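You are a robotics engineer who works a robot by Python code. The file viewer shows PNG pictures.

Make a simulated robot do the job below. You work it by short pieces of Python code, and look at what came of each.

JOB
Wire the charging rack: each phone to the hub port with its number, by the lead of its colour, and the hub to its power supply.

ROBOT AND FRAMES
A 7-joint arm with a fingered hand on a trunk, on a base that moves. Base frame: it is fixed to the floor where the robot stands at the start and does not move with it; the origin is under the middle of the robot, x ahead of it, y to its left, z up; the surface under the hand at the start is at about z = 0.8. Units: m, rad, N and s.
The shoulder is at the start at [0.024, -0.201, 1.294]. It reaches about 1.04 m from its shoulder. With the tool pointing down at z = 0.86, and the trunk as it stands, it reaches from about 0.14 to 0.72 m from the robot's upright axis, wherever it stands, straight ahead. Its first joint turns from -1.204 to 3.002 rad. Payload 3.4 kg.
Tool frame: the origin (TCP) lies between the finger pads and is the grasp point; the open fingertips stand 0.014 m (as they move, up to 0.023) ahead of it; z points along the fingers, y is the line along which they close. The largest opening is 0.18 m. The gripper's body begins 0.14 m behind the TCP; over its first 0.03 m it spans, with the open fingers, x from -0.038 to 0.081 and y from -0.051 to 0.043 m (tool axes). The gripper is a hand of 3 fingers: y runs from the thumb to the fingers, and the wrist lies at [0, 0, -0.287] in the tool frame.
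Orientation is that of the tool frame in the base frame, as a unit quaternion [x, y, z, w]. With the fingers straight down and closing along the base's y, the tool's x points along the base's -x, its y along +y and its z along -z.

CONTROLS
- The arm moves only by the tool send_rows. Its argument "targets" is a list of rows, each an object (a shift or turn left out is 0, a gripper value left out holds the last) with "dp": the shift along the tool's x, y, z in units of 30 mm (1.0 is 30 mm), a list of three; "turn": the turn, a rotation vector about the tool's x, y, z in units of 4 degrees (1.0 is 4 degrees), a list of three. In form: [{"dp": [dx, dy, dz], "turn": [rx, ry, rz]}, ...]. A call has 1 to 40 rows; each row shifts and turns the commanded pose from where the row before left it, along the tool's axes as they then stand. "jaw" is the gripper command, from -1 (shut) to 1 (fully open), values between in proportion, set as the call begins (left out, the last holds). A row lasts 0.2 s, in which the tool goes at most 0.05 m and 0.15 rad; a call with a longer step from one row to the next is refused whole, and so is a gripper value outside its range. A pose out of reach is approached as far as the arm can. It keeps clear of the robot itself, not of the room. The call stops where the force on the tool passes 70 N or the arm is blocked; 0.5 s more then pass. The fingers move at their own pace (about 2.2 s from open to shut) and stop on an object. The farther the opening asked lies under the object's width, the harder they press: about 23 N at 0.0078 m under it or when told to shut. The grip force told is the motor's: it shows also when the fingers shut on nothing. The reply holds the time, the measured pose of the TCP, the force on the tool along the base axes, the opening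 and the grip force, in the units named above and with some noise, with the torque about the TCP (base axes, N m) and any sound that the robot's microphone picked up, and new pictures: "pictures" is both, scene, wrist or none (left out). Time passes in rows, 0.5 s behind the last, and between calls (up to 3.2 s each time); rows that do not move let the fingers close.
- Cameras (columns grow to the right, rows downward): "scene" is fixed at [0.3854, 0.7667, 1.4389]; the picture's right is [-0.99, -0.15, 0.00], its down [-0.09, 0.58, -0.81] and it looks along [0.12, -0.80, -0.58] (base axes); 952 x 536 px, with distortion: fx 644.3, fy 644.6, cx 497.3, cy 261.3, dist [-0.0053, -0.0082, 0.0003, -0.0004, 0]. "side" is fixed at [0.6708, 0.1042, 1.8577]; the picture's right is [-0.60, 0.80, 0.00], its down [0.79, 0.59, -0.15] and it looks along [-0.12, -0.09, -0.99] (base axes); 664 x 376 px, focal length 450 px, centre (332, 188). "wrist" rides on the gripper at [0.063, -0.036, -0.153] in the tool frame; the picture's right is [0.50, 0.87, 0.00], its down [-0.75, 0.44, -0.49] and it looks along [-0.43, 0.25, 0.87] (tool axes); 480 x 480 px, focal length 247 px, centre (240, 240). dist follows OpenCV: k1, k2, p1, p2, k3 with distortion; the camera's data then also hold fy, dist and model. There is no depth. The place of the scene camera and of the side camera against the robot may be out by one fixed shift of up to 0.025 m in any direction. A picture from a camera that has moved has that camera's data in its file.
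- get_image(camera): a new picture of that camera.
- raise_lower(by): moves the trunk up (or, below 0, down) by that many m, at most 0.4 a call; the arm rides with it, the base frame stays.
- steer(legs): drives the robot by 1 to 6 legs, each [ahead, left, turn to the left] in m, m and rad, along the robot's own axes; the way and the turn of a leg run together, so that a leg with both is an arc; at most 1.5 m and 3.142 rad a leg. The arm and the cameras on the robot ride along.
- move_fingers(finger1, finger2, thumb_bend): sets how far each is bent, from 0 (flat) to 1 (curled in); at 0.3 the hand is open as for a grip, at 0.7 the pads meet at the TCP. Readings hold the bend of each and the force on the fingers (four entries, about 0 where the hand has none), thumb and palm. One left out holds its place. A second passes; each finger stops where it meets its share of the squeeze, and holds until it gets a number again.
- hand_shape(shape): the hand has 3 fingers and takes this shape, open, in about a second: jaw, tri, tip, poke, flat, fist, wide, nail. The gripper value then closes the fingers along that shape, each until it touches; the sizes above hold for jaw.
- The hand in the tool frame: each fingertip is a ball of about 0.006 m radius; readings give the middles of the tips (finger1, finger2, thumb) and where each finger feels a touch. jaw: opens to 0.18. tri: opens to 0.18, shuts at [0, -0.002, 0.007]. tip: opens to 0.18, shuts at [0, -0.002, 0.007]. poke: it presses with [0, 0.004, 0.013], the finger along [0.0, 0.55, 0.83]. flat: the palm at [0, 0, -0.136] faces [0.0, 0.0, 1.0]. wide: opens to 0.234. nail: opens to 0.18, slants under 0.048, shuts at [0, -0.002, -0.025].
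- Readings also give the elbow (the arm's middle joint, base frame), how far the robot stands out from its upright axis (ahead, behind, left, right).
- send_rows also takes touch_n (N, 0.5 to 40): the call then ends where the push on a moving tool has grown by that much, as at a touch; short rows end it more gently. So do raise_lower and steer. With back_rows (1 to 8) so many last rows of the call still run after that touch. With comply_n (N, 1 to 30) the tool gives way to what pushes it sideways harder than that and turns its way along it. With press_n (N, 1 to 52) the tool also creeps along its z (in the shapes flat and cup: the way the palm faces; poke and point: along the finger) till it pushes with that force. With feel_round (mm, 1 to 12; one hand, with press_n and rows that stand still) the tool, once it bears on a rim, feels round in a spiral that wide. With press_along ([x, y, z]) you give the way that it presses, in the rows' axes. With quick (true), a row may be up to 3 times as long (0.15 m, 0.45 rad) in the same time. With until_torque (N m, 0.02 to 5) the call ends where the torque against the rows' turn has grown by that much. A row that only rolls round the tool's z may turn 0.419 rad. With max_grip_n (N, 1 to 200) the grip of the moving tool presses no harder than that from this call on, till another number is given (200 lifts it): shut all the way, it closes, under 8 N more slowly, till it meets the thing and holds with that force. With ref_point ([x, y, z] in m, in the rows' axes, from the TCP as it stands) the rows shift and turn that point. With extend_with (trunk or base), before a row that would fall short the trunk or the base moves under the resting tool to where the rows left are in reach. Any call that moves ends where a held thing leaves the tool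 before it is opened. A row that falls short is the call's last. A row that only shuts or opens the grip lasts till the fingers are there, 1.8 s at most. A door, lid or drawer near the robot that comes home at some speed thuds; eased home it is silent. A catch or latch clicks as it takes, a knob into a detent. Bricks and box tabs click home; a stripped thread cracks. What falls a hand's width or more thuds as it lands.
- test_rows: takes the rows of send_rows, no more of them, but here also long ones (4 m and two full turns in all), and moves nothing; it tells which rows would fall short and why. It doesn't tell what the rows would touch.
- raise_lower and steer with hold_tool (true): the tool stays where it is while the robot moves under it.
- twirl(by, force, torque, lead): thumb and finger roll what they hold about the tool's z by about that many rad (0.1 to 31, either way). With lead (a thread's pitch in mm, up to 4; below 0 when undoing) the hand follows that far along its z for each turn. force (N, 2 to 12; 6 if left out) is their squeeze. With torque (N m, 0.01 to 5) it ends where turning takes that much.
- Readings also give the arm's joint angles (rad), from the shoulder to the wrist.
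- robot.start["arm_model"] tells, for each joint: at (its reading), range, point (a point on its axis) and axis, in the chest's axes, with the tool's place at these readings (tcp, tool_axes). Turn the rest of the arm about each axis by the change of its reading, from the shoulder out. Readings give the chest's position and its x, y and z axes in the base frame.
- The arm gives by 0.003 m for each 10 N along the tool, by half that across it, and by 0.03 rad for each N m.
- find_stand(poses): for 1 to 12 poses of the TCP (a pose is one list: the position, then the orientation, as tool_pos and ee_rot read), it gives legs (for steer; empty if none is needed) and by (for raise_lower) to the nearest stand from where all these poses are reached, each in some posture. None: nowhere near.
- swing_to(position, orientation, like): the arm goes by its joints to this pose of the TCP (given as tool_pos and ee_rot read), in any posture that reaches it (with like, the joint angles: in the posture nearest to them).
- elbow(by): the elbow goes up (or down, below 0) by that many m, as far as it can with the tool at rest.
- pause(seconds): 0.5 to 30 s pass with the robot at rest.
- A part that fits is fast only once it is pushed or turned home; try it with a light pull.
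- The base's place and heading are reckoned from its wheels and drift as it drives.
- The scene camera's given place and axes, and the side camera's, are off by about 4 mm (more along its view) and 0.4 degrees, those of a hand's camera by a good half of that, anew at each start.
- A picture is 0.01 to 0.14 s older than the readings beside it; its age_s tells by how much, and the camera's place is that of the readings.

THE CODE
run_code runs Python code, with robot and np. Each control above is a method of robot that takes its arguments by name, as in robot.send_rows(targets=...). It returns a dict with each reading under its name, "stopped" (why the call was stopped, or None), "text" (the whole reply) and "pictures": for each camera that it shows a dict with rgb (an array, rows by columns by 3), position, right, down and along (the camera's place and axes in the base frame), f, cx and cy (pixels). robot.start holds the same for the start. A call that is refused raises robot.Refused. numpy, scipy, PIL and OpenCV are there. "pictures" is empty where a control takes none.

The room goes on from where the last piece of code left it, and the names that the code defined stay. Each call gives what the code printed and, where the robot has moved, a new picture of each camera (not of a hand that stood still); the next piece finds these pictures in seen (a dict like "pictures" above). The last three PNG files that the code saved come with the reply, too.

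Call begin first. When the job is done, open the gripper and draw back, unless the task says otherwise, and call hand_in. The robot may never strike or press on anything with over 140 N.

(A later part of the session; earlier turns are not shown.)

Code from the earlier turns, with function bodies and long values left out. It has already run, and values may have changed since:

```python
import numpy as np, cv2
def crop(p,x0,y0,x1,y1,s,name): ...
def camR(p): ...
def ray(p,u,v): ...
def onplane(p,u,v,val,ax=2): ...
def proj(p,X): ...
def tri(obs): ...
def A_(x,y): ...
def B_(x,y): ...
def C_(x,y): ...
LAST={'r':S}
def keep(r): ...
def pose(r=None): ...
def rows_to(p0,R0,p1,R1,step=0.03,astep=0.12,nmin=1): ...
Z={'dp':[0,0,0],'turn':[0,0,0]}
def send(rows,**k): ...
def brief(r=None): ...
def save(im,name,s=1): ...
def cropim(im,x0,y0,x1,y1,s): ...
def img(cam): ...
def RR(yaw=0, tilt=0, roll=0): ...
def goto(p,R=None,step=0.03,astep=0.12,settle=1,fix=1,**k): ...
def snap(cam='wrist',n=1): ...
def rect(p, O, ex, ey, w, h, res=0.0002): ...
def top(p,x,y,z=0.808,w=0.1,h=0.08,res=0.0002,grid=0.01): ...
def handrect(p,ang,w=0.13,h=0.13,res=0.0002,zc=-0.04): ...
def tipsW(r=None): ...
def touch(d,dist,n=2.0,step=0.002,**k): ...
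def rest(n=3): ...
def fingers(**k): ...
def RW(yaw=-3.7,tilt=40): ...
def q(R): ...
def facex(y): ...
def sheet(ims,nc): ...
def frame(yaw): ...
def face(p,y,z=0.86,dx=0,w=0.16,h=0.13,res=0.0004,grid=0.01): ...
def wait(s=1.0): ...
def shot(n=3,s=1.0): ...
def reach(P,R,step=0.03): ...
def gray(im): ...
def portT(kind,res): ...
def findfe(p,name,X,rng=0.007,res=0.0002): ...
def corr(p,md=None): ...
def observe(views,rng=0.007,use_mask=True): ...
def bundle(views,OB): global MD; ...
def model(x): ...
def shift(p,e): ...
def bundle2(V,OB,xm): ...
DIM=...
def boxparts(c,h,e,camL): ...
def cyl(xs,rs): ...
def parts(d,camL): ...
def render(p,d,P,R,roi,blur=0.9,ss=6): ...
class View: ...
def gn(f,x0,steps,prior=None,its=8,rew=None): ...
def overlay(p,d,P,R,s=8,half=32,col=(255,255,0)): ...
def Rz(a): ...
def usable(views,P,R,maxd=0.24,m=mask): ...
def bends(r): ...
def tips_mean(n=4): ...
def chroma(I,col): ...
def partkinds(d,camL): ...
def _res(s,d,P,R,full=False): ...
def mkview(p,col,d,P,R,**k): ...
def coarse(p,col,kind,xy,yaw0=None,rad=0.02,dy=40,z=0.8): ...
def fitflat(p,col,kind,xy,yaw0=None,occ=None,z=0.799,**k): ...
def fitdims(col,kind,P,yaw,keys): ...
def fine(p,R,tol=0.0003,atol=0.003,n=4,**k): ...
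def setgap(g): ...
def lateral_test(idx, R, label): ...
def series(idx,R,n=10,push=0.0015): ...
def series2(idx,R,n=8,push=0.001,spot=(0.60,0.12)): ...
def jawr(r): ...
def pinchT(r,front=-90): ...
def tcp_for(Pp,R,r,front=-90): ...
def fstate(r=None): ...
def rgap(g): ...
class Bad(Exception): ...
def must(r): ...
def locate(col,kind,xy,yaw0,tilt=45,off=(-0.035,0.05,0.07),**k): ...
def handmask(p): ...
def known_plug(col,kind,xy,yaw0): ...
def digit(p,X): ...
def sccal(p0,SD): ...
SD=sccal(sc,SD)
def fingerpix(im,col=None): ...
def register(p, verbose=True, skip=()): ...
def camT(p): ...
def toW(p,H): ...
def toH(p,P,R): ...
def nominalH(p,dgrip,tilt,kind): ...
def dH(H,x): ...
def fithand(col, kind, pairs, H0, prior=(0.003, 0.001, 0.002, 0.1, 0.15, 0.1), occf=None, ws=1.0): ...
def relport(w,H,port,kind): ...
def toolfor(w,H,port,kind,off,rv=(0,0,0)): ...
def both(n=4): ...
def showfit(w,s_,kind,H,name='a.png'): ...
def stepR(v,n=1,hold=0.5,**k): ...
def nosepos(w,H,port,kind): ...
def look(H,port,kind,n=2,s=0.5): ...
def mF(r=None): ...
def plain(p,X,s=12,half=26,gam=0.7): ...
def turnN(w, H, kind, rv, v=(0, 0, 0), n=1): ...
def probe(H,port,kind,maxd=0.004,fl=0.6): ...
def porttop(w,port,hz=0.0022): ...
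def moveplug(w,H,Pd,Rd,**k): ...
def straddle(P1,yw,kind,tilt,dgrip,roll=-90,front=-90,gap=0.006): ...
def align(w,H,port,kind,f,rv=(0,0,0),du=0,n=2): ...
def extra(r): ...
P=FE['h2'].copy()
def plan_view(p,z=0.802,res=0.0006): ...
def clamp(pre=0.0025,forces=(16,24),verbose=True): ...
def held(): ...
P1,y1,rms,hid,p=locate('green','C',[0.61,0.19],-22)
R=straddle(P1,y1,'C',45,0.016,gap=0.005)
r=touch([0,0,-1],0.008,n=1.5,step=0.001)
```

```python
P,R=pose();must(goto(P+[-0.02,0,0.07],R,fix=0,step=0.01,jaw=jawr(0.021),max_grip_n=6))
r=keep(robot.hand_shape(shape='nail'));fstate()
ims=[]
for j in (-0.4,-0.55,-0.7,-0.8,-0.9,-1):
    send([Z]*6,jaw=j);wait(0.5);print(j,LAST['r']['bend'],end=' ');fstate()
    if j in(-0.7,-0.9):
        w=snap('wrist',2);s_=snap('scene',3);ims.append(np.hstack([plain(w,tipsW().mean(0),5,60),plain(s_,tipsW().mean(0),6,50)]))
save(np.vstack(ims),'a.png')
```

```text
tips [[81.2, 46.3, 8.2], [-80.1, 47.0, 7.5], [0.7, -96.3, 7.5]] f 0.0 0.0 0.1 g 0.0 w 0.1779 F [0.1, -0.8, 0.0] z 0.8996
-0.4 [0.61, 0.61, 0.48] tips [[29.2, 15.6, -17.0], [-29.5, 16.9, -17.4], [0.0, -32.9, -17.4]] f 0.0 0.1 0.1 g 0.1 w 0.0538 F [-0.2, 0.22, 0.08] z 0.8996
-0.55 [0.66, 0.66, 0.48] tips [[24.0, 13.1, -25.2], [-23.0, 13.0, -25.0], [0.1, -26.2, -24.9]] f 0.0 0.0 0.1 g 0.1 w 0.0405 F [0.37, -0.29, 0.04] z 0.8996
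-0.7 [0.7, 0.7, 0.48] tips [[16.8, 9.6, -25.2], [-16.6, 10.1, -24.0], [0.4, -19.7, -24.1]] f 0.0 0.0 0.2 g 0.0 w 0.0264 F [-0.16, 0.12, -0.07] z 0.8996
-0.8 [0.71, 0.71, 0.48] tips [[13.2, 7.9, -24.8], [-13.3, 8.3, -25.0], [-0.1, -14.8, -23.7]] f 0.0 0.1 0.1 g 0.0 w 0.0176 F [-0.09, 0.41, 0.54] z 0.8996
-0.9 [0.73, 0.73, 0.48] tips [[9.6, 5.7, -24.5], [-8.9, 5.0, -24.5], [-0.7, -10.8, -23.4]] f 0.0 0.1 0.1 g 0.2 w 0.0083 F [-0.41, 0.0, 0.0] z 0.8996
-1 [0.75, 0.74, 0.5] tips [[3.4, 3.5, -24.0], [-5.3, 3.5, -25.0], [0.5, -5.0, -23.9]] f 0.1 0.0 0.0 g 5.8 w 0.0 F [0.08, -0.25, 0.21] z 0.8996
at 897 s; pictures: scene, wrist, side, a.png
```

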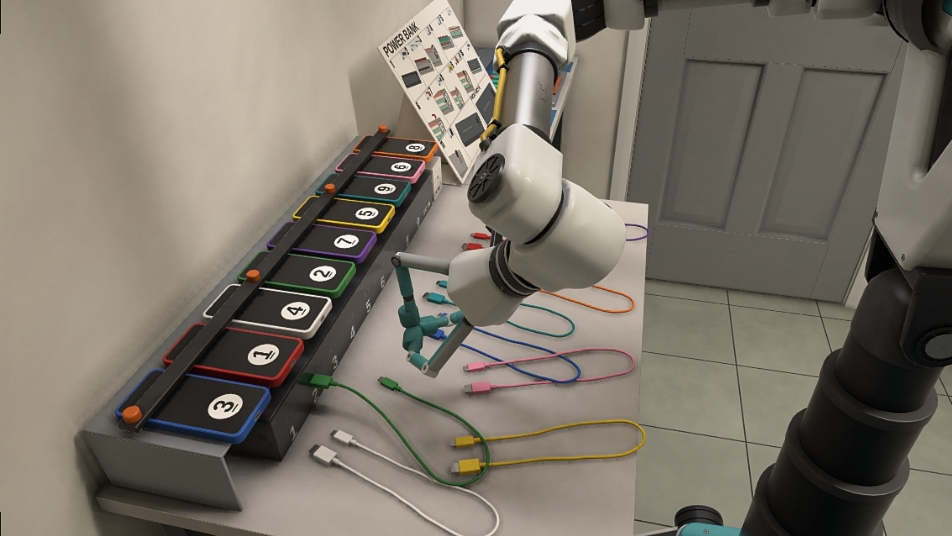

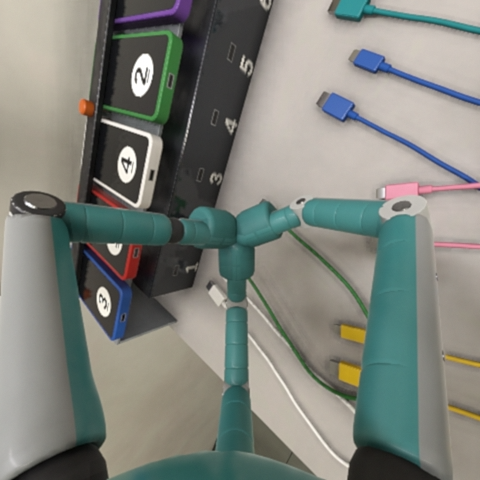

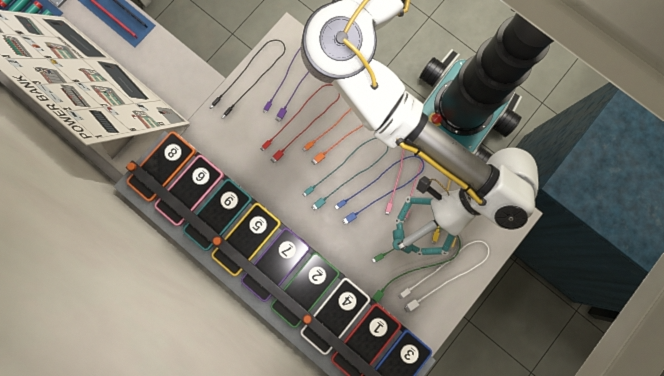

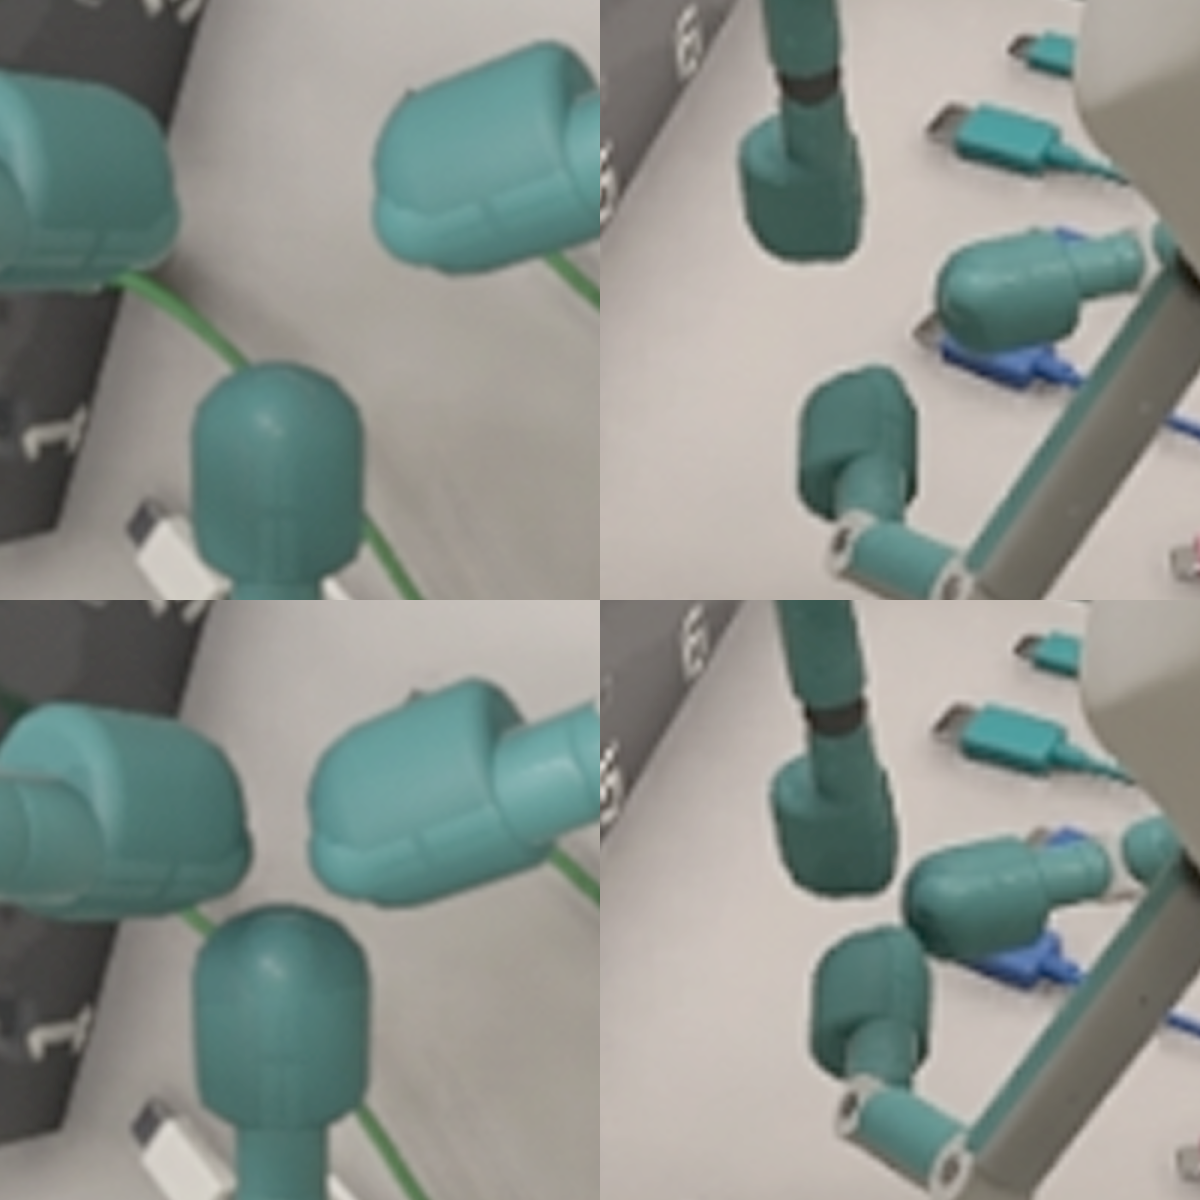

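```python
send([Z]*6,jaw=-0.75);wait(0.5);fstate()
fingers(thumb_bend=0.35);print(LAST['r']['bend'],end=' ');fstate()
fingers(finger1=0.72,finger2=0.72);print(LAST['r']['bend'],end=' ');fstate()
fingers(finger1=0.76,finger2=0.76);print(LAST['r']['bend'],end=' ');fstate()
for b in (0.6,0.65,0.68,0.7,0.72,0.75,0.8):
    fingers(finger1=b);print(b,LAST['r']['bend'],end=' ');fstate()
print(robot.start['text'][:3000] if 'text' in robot.start else list(robot.start))
```

```text
tips [[15.2, 9.5, -24.2], [-15.1, 9.8, -24.9], [-0.3, -16.8, -25.3]] f 0.0 0.1 0.1 g 0.0 w 0.0218 F [-0.26, 0.49, 0.41] z 0.8996
[0.7, 0.71, 0.48] tips [[15.2, 9.5, -24.2], [-15.1, 9.8, -24.9], [0.5, -18.4, -16.9]] f 0.0 0.1 0.1 g 0.0 w 0.0174 F [0.12, 0.25, -0.08] z 0.8996
[0.73, 0.73, 0.48] tips [[8.0, 5.3, -20.0], [-7.2, 4.7, -21.1], [0.4, -29.0, -8.7]] f 0.1 0.0 0.0 g 0.1 w 0.0214 F [0.02, 0.15, 0.0] z 0.8996
[0.73, 0.73, 0.48] tips [[5.5, 3.1, -13.3], [-4.3, 2.4, -13.2], [0.6, -36.5, -3.9]] f 0.1 0.0 0.1 g 0.0 w 0.0245 F [0.04, -0.1, 0.08] z 0.8996
0.6 [0.69, 0.74, 0.48] tips [[11.4, 6.6, -3.2], [0.1, -1.5, -6.8], [0.4, -46.0, 1.3]] f 0.1 0.0 0.0 g 0.1 w 0.0392 F [0.27, 0.13, -0.05] z 0.8996
0.65 [0.69, 0.76, 0.48] tips [[9.5, 5.9, 2.5], [8.7, -5.0, -4.2], [0.1, -59.4, 5.3]] f 0.0 0.0 0.1 g 0.0 w 0.0508 F [-0.21, 0.2, 0.23] z 0.8996
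0.68 [0.68, 0.76, 0.42] tips [[9.5, 6.1, 7.0], [8.7, -5.0, -4.2], [0.2, -70.0, 6.0]] f 0.0 0.1 0.2 g 0.1 w 0.0617 F [0.13, -0.02, -0.11] z 0.8996
0.7 [0.7, 0.76, 0.38] tips [[6.0, 3.0, 7.0], [8.7, -5.0, -4.2], [-0.3, -79.2, 7.3]] f 0.1 0.0 0.1 g 0.1 w 0.0677 F [0.21, 0.06, -0.14] z 0.8996
0.72 [0.71, 0.76, 0.36] tips [[3.0, 2.5, 5.6], [9.7, -7.2, -4.5], [0.0, -84.8, 6.9]] f 0.0 0.1 0.0 g 0.2 w 0.0721 F [0.08, 0.23, -0.12] z 0.8996
0.75 [0.72, 0.76, 0.36] tips [[0.9, 2.1, 4.4], [8.5, -8.6, -4.9], [0.0, -84.8, 6.9]] f 0.1 0.0 0.1 g 0.0 w 0.0717 F [-0.12, 0.3, -0.07] z 0.8996
0.8 [0.72, 0.76, 0.36] tips [[0.9, 2.1, 4.4], [8.5, -8.6, -4.9], [0.0, -84.8, 6.9]] f 0.0 0.0 0.1 g 0.1 w 0.0717 F [-0.1, 0.13, 0.19] z 0.8996
t: 0.0
tool_pos: [0.4337, -0.0953, 1.1561]
ee_rot: [-0.001, 1.0, 0.001, 0.0]
force: [-0.1, 0.5, 0.1]
moment: [0.01, 0.02, 0.02]
grip_width: 0.1799
grasp_force: 0.1
shape: jaw
bend: [0.3, 0.3, 0.3]
finger forces: [0.1, 0.0, 0.0, 0.0, 0.1, 0.0]
fingertips: [[0.0824, 0.0473, 0.0073], [-0.083, 0.047, 0.0073], [-0.0001, -0.0963, 0.0069]]
joint angles: [1.66, 0.67, -1.26, 1.845, -1.415, 1.897, 2.779]
elbow: [0.3452, -0.4176, 1.3272]
trunk travel left (down, up): [-0.4, 0.142]
robot x, y, heading: [-0.0018, 0.0029, 0.003]
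stands out: [0.546, 0.256, 0.239, 0.499]
chest position: [0.0087, -0.0049, 1.2937]
chest axes: [[0.9998, 0.0001, -0.0178], [0.0, 1.0, 0.0037], [0.0178, -0.0037, 0.9998]]
at 912 s; pictures: scene, wrist, side
```

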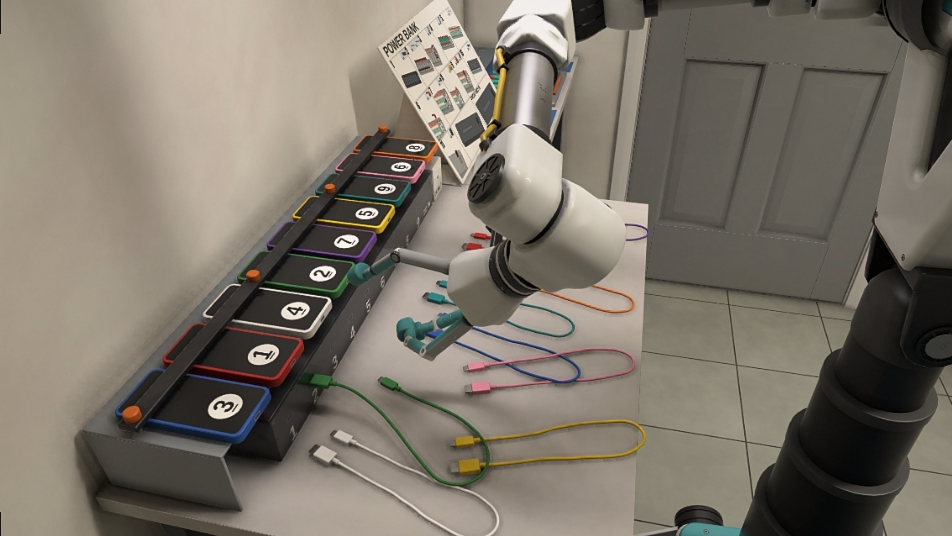

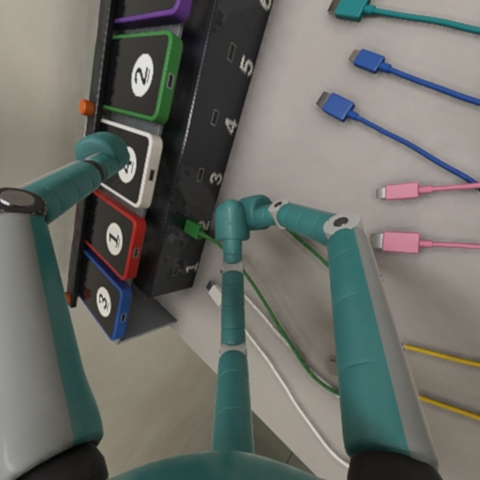

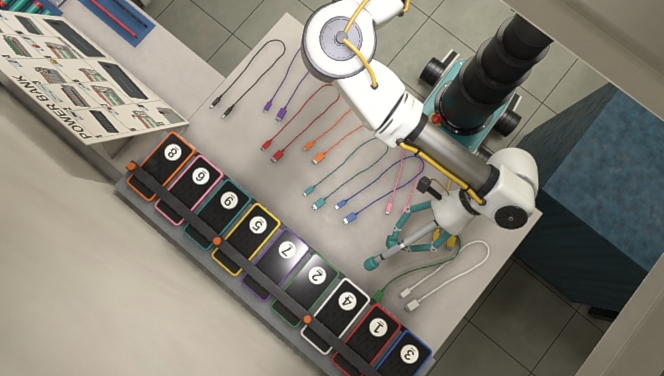

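```python
send([Z],max_grip_n=30);r=keep(robot.hand_shape(shape='jaw'));send([Z]*10,jaw=jawr(0.021));send([Z]*2,max_grip_n=6);fstate()
CUR=['green']
P1,y1,rms,hid,p=locate('green','C',(0.613,0.188),-20,tilt=25)
save(np.hstack([cv2.resize(p['rgb'],(640,640)),overlay(p,DIM['C'],P1,Rz(y1),10,32)]),'a.png')
```

```text
tips [[17.6, 10.9, 7.2], [-17.9, 11.7, 6.9], [0.2, -21.0, 7.2]] f 0.0 0.1 0.1 g 0.0 w 0.0301 F [-0.12, 0.17, 0.53] z 0.8996
located green C [0.6258 0.181  0.8018] -24.5 rms 2.5 hidden corners 0
at 921 s; pictures: scene, wrist, side, a.png
```

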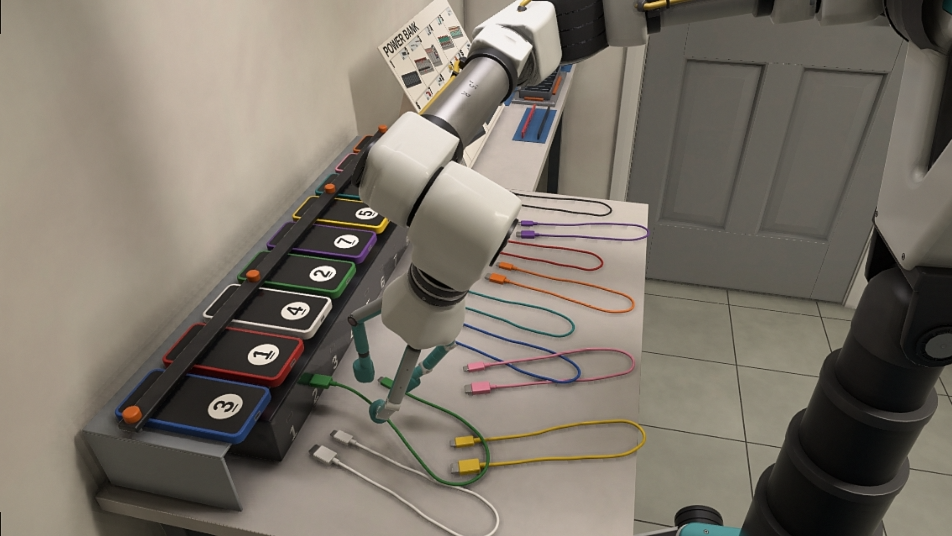

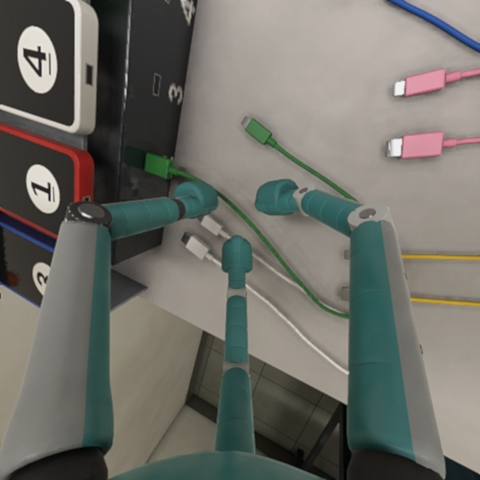

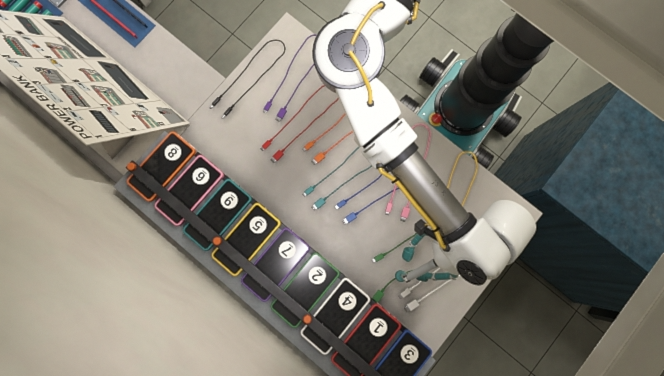

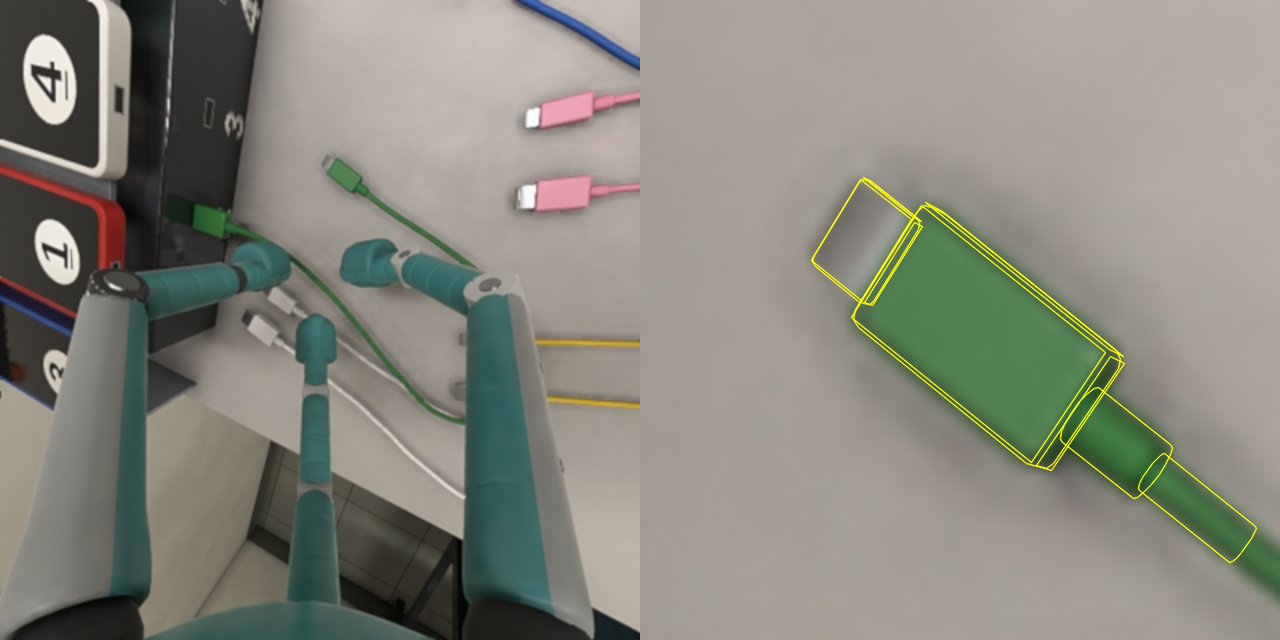

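```python
R=straddle(P1,y1,'C',22,0.014,gap=0.005)
fstate();stepR([0,0,-0.0012],hold=0.5);fstate();print(tipsW()[:,2])
send([Z]*2,jaw=-1,max_grip_n=6);wait(0.6);fstate();print(LAST['r'].get('touch'),tipsW()[:,2])
w=corr(shot(2,0.5));s_=shift(snap('scene',3),SD)
save(np.hstack([plain(w,tipsW()[:2].mean(0),8,40),plain(s_,tipsW()[:2].mean(0),10,32)]),'a.png')
```

```text
recheck [ 1.4 -0.7  0. ] 1.1 2.6
down True [0.8091 0.8086 0.8172]
tips [[12.1, 8.1, 6.5], [-12.4, 7.3, 7.3], [-0.2, -16.1, 7.5]] f 0.8 0.8 0.1 g 0.1 w 0.0174 F [0.0, -1.0, 2.1] z 0.8181
tips [[14.5, 6.5, 6.6], [-13.2, 6.7, 6.3], [-0.2, -16.1, 7.5]] f 1.1 2.2 0.1 g 0.0 w 0.0187 F [0.4, -0.02, 3.3] z 0.8174
[0.8088 0.809  0.8165]
tips [[8.5, 3.1, 6.2], [-7.4, 2.2, 7.6], [0.5, -2.7, 5.9]] f 5.9 6.1 0.1 g 6.2 w 0.0039 F [-1.29, -0.36, 4.43] z 0.8171
[[0.0063, 0.0033, 0.0094], [-0.0051, 0.0024, 0.009], None] [0.8102 0.8092 0.8127]
at 931 s; pictures: scene, wrist, side, a.png
```

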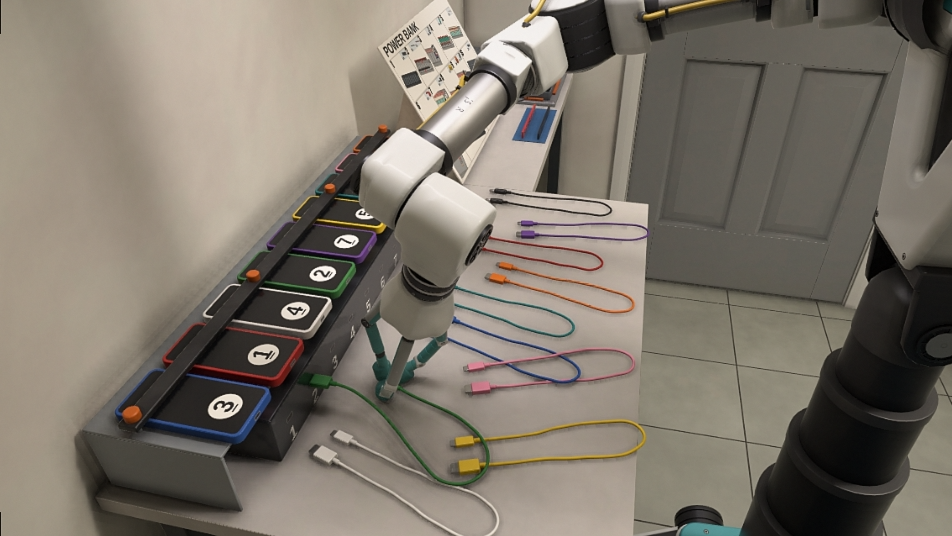

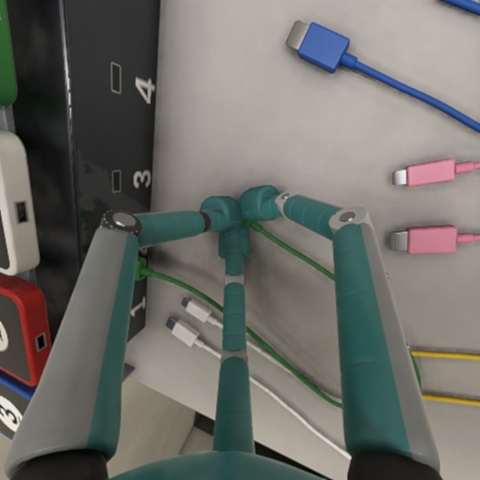

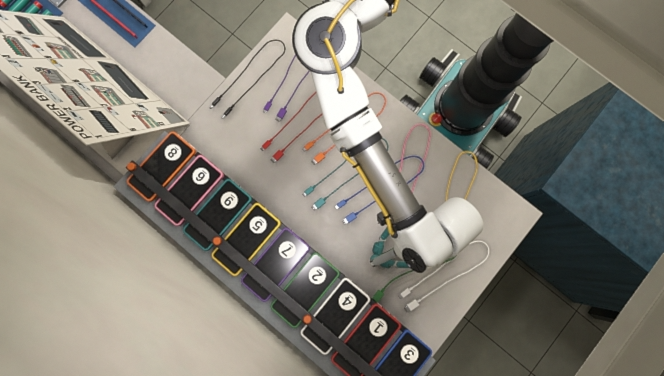

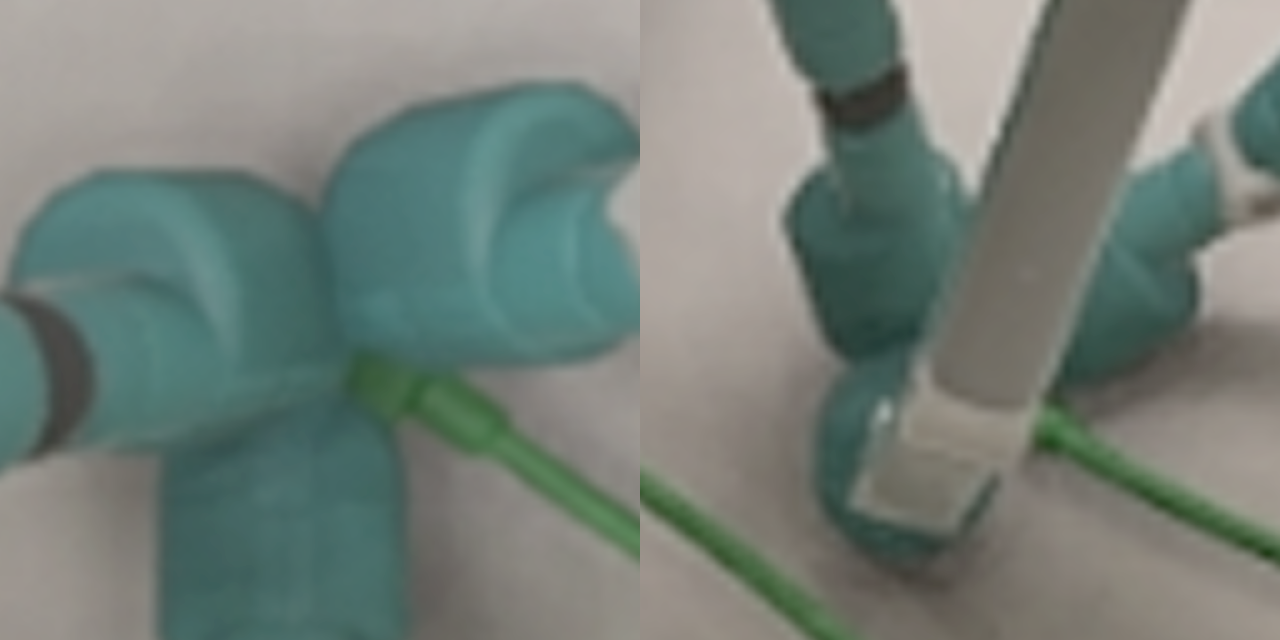

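```python
fingers(thumb_bend=0.4);fingers(thumb_bend=0.4);fingers(thumb_bend=0.4);fingers(thumb_bend=0.4);fstate();print(LAST['r'].get('touch'),tipsW())
w=corr(shot(4,0.5));s_=shift(snap('scene',5),SD)
save(np.hstack([plain(w,tipsW()[:2].mean(0),8,40),plain(s_,tipsW()[:2].mean(0),10,32)]),'a.png')
print(LAST['r']['text'])
```

```text
tips [[9.4, 1.9, 6.5], [-7.9, 2.9, 5.5], [0.3, -51.9, 11.2]] f 3.3 2.9 0.0 g 2.7 w 0.0408 F [-0.86, 0.28, 3.34] z 0.8168
[[0.0056, 0.0045, 0.0114], [-0.0064, 0.0028, 0.0114], None] [[0.6125 0.1735 0.8101]
 [0.6185 0.1898 0.8106]
 [0.6633 0.1605 0.826 ]]
t: 935.8
tool_pos: [0.6158, 0.1824, 0.8168]
ee_rot: [-0.532, 0.825, -0.162, 0.103]
force: [-1.2, 0.0, 3.1]
mean force: [-1.04, 0.31, 2.85]
moment: [-0.01, 0.03, -0.01]
grip_width: 0.0408
grasp_force: 2.6
shape: fingers
bend: [0.69, 0.7, 0.41]
finger forces: [3.2, 3.1, 0.0, 0.0, 0.0, 0.1]
fingertips: [[0.0094, 0.0019, 0.0065], [-0.0079, 0.0029, 0.0055], [0.0003, -0.0519, 0.0112]]
touch: [[0.0059, 0.0034, 0.01], [-0.006, 0.0032, 0.0111], -]
joint angles: [1.328, 0.223, -1.689, 1.384, -2.185, 1.395, 1.703]
elbow: [0.4189, -0.0964, 1.1926]
trunk travel left (down, up): [-0.399, 0.143]
robot x, y, heading: [0.0227, 0.1575, 0.001]
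stands out: [0.647, 0.272, 0.252, 0.33]
chest position: [0.0332, 0.1547, 1.293]
chest axes: [[0.9998, 0.0004, -0.0179], [-0.0004, 1.0, 0.0021], [0.0179, -0.0021, 0.9998]]
at 936 s; pictures: scene, wrist, side, a.png
```

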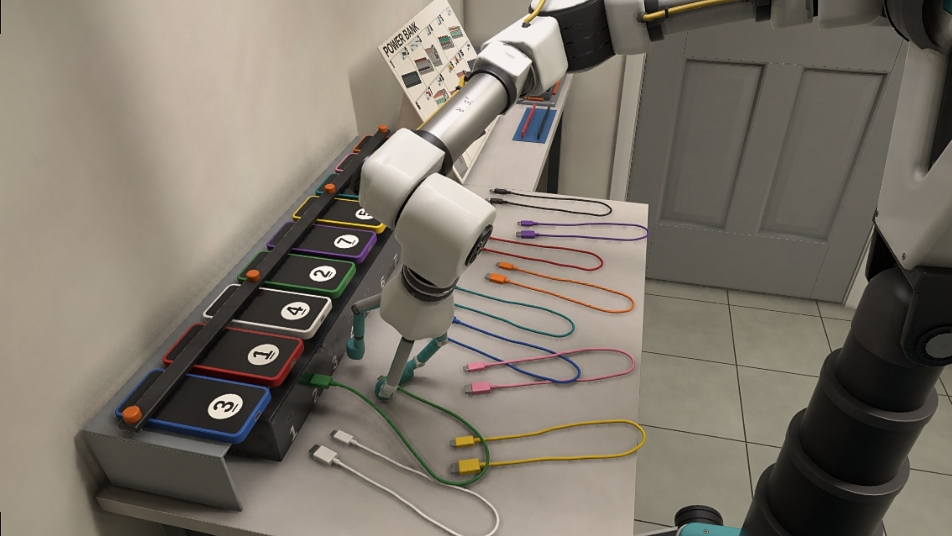

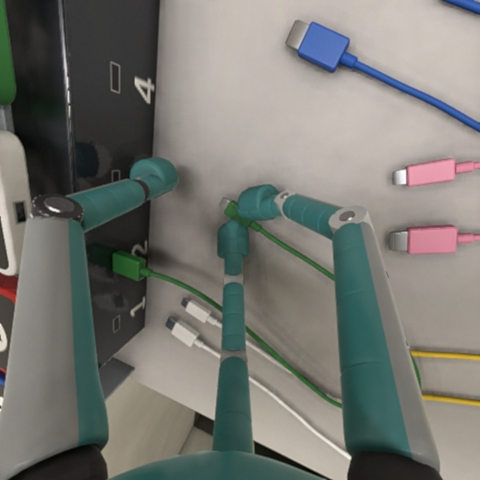

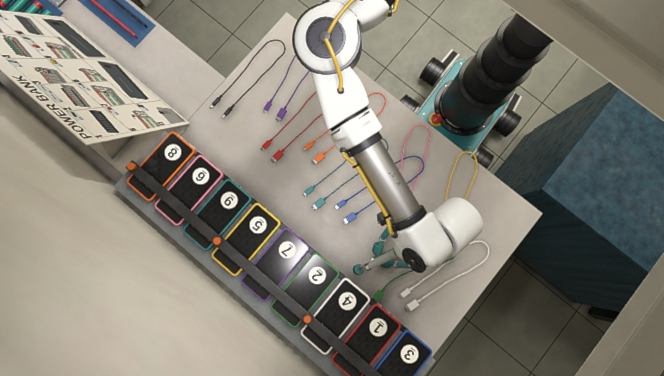

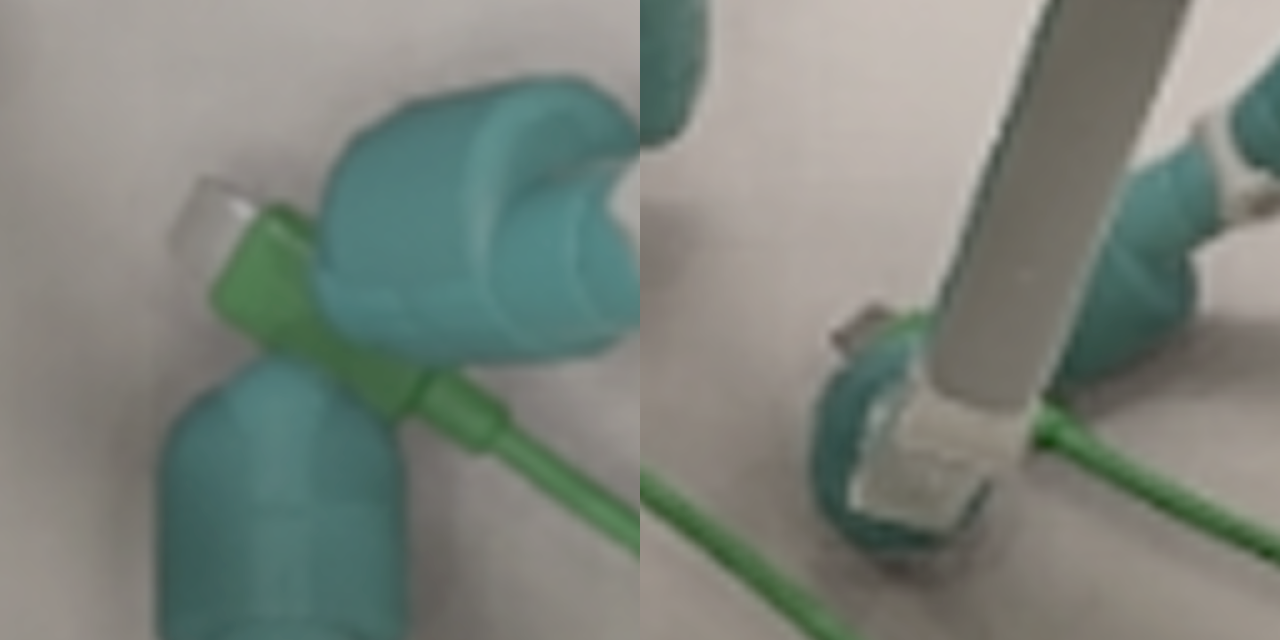

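```python
send([Z]*4,jaw=jawr(0.017),max_grip_n=10)
P,R=pose();goto(P+[0,0,0.03],R,fix=0,step=0.006)
def tabprobe(xy,yaw,tilt,zt=0.0072,n=1.0):
    R=RR(yaw,tilt,-90);G=np.r_[xy,0.8]
    must(goto(G+[0,0,0.03]-R.apply([0,0.007,zt]),R,fix=0,step=0.015,astep=0.1))
    must(goto(G+[0,0,0.014]-R.apply([0,0.007,zt]),R,fix=0,step=0.006))
    r=touch([0,0,-1],0.012,n=n,step=0.001);o=[]
    for i in range(3):
        r=wait(0.5);P,Rm=pose();T=np.array(r['fingertips']);tt=r.get('touch') or [None]*3
        o.append([np.array(t)-T[j] if t is not None else np.full(3,np.nan) for j,t in enumerate(tt)])
    o=np.mean(o,0)
    print('tilt',tilt,'h',((tipsW()[:,2]-0.7997)*1000).round(1),'tips',(T*1000).round(1).tolist(),'off',(o*1000).round(1).tolist(),'f',[r['finger forces'][i] for i in(0,1,4)],'Fz',r['mean force'][2])
    must(goto(P+[0,0,0.012],R,fix=0,step=0.006))
send([Z]*4,jaw=jawr(0.014))
for t in (0,8,15,22,30,45,55): tabprobe((0.615,0.135),-15,t)
```

```text
tilt 0 h [7.9 7.6 7.3] tips [[13.5, 7.2, 6.6], [-13.0, 8.3, 6.9], [0.0, -13.6, 7.2]] off [[nan, nan, nan], [nan, nan, nan], [nan, nan, nan]] f [0.1, 0.3, 0.0] Fz 0.23
tilt 8 h [ 8.2  7.7 10.5] tips [[13.5, 7.2, 6.6], [-13.1, 7.4, 7.0], [0.0, -13.6, 7.2]] off [[nan, nan, nan], [nan, nan, nan], [nan, nan, nan]] f [0.4, 0.2, 0.0] Fz 0.69
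tilt 15 h [ 8.4  8.3 13.5] tips [[11.8, 7.1, 6.9], [-13.1, 7.4, 7.0], [0.0, -13.6, 7.2]] off [[nan, nan, nan], [nan, nan, nan], [nan, nan, nan]] f [0.3, 0.1, 0.1] Fz 0.3
tilt 22 h [ 7.9  8.1 16. ] tips [[11.9, 7.1, 7.5], [-11.8, 7.2, 7.4], [0.0, -13.6, 7.2]] off [[-2.2, 3.0, 7.8], [nan, nan, nan], [nan, nan, nan]] f [1.1, 0.3, 0.1] Fz 1.75
tilt 30 h [ 8.   8.1 18.7] tips [[12.6, 6.9, 7.7], [-11.8, 7.2, 7.4], [0.0, -13.6, 7.2]] off [[nan, nan, nan], [nan, nan, nan], [nan, nan, nan]] f [0.1, 0.2, 0.1] Fz 0.7
tilt 45 h [ 6.7  6.1 21. ] tips [[11.9, 6.9, 7.1], [-11.8, 7.2, 7.4], [0.0, -13.6, 7.2]] off [[nan, nan, nan], [nan, nan, nan], [nan, nan, nan]] f [0.0, 0.3, 0.0] Fz 0.22
tilt 55 h [ 7.9  7.2 24.3] tips [[13.0, 6.9, 6.6], [-11.8, 7.2, 7.4], [0.0, -13.6, 7.2]] off [[nan, nan, nan], [-7.1, 7.6, 0.3], [nan, nan, nan]] f [0.1, 1.0, 0.1] Fz 1.04
at 989 s; pictures: scene, wrist, side
```

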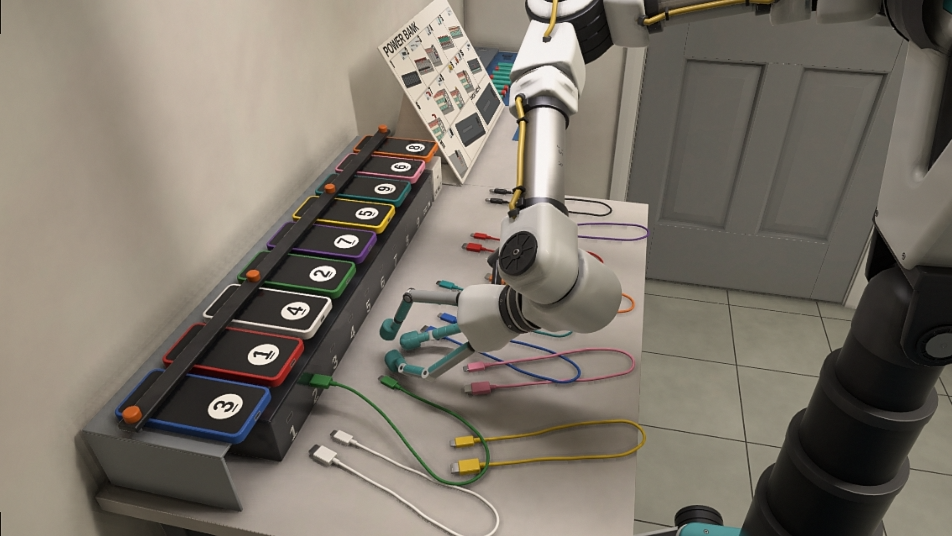

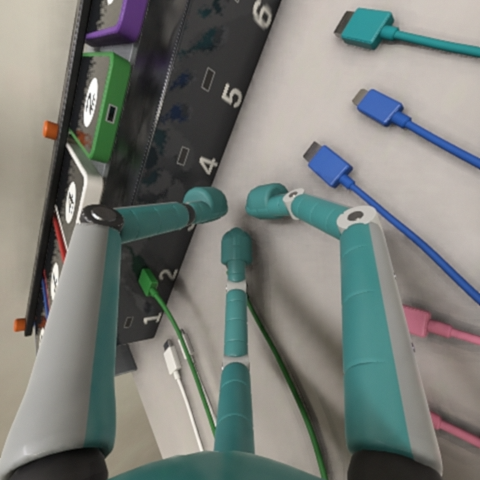

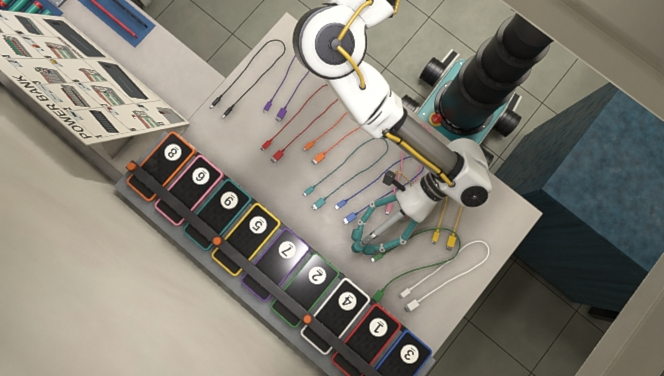

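```python
P,R=pose();goto(P+[-0.01,0,0.04],R,fix=0,step=0.01);send([Z]*5,jaw=jawr(0.021),max_grip_n=10)
P1,y1,rms,hid,p=locate('green','C',(0.615,0.185),-24,tilt=56,off=(-0.03,0.05,0.07))
assert rms<5 and hid==0
R=straddle(P1,y1,'C',56,0.015,gap=0.005)
fstate();stepR([0,0,-0.003],hold=0.5);fstate();print(tipsW()[:,2],LAST['r'].get('touch'))
send([Z]*2,jaw=-1,max_grip_n=6);wait(0.6);fstate();print(LAST['r'].get('touch'),tipsW()[:,2])
w=corr(shot(2,0.5));s_=shift(snap('scene',3),SD)
save(np.hstack([plain(w,tipsW()[:2].mean(0),8,40),plain(s_,tipsW()[:2].mean(0),10,32)]),'a.png')
```

```text
located green C [0.6268 0.1785 0.8018] -24.5 rms 3.0 hidden corners 0
recheck [0.6 1.  0. ] -0.7 5.0
down True [0.8077 0.8079 0.8266]
tips [[13.4, 7.2, 7.1], [-13.7, 7.5, 6.3], [-0.3, -15.4, 6.9]] f 0.7 0.4 0.0 g 0.0 w 0.0179 F [0.7, 0.6, 1.4] z 0.8176
tips [[13.2, 7.1, 6.8], [-12.2, 6.2, 6.4], [-0.3, -15.4, 6.9]] f 3.4 3.3 0.0 g 0.0 w 0.0182 F [-0.66, -0.44, 6.1] z 0.8165
[0.8069 0.8078 0.8255] [[0.0207, 0.0151, 0.007], [-0.0201, 0.0148, 0.0068], None]
tips [[9.8, 3.1, 7.1], [-9.8, 2.4, 7.5], [-0.5, -0.6, 5.2]] f 5.6 5.3 0.0 g 5.9 w 0.0035 F [0.04, -0.14, 0.51] z 0.814
[[0.0055, 0.0033, 0.0076], [-0.0065, 0.0031, 0.0079], None] [0.8075 0.8078 0.8116]
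at 1006 s; pictures: scene, wrist, side, a.png
```

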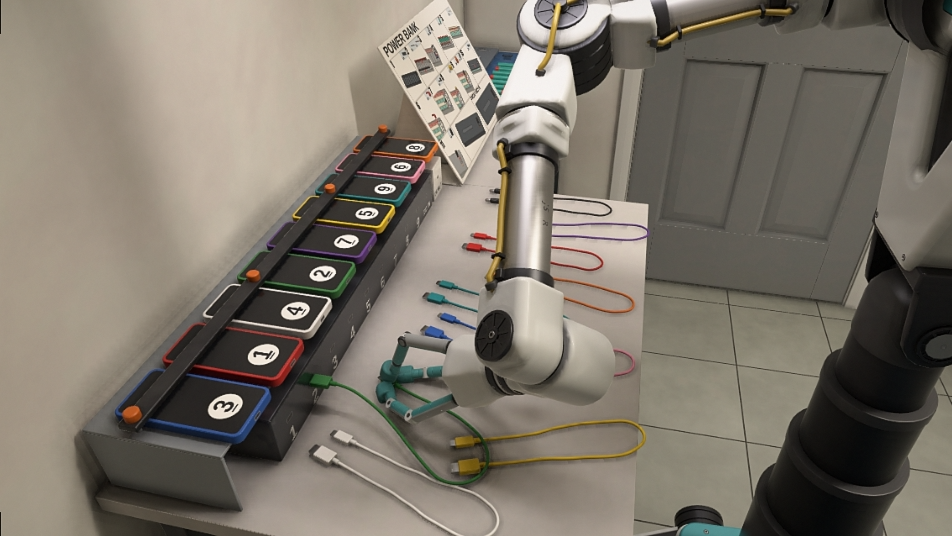

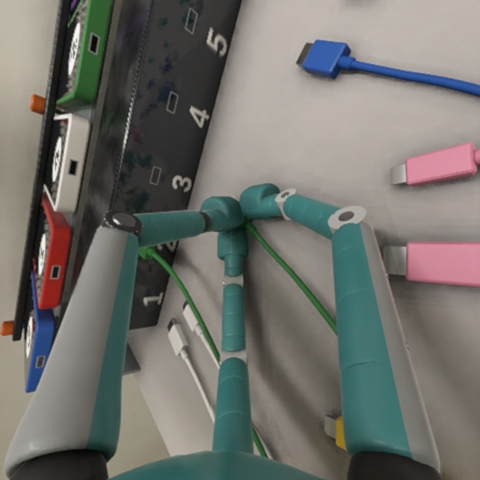

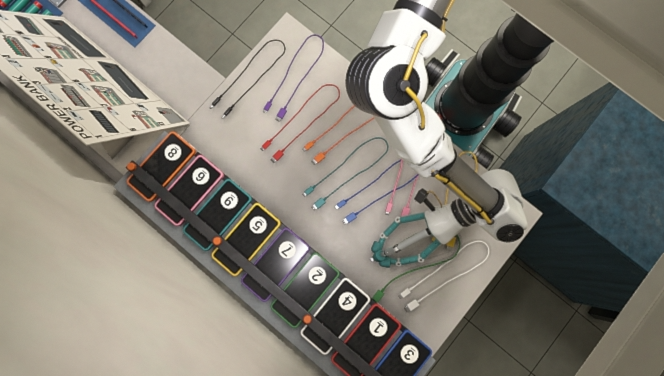

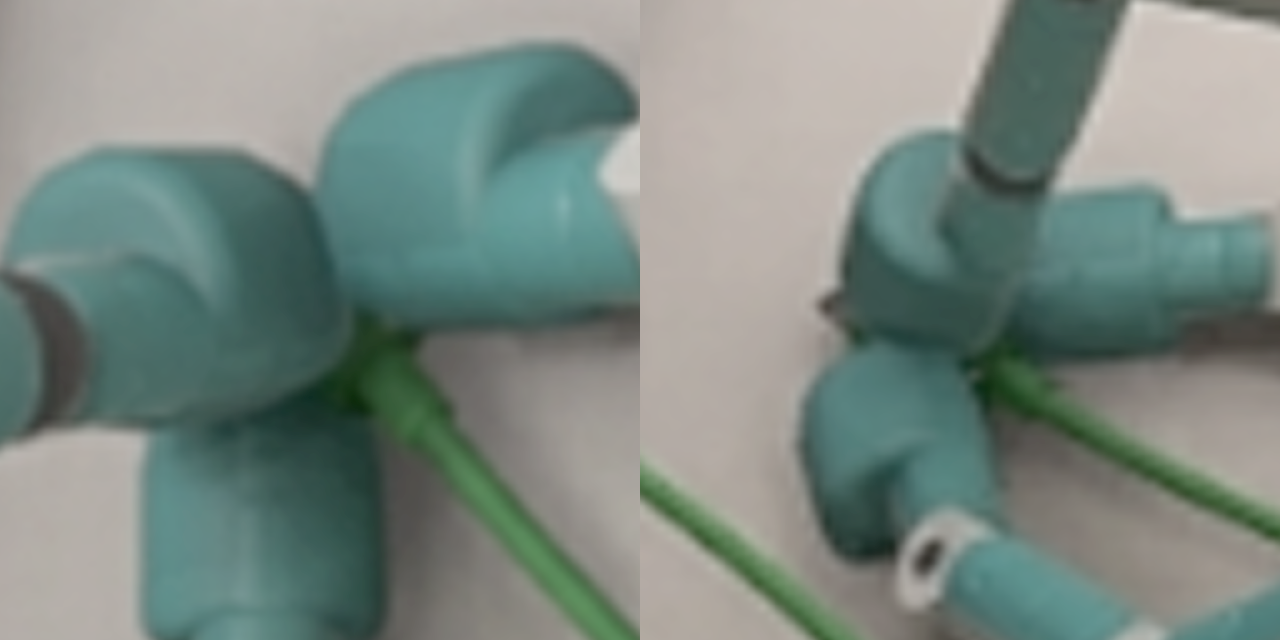

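```python
def tch():
    o=[];T=np.array(LAST['r']['fingertips'])
    for i in range(3):
        tt=wait(0.5).get('touch') or [None]*3;o.append([t if t is not None else [np.nan]*3 for t in tt[:2]])
    o=np.mean(o,0);R=pose()[1];print('   touch',(o*1000).round(1).tolist(),'below centre',(-R.apply(o-T[:2])[:,2]*1000).round(1),'tip z',tipsW()[:2,2].round(4))
fingers(thumb_bend=0.6);fstate()
stepR([0,0,0.005]);fstate();tch()
tb=0.6
for g in (10,14,18,24):
    send([Z],max_grip_n=g);fingers(finger1=0.78,finger2=0.78);tb-=0.02;fingers(thumb_bend=tb);print(g,end=' ');fstate();tch()
    T=np.array(LAST['r']['fingertips'])
    if abs(T[0,1]-T[1,1])>0.003 or T[0,0]-T[1,0]<0.0175: break
w=corr(shot(2,0.5));s_=shift(snap('scene',3),SD)
save(np.hstack([plain(w,tipsW()[:2].mean(0),8,40),plain(s_,tipsW()[:2].mean(0),10,32)]),'a.png')
```

```text
tips [[10.5, 1.8, 7.5], [-9.6, 2.2, 6.4], [-0.1, -7.8, 6.3]] f 3.4 3.3 0.0 g 3.3 w 0.0002 F [-0.18, -0.12, 0.34] z 0.8139
tips [[10.5, 1.8, 7.5], [-9.6, 2.2, 6.4], [-0.1, -7.8, 6.3]] f 3.4 3.3 0.1 g 3.0 w 0.0002 F [-0.03, 0.23, 0.03] z 0.819
   touch [[6.1, 3.2, 7.8], [-6.1, 2.9, 8.0]] below centre [1.3 1.5] tip z [0.8133 0.8135]
10 tips [[5.5, 3.3, 6.2], [-4.9, 2.2, 6.0], [0.0, -34.6, 7.2]] f 0.1 0.1 0.0 g 0.2 w 0.0223 F [0.31, -0.06, 0.11] z 0.8189
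   touch [[nan, nan, nan], [nan, nan, nan]] below centre [nan nan] tip z [0.8127 0.8137]
at 1014 s; pictures: scene, wrist, side, a.png
```

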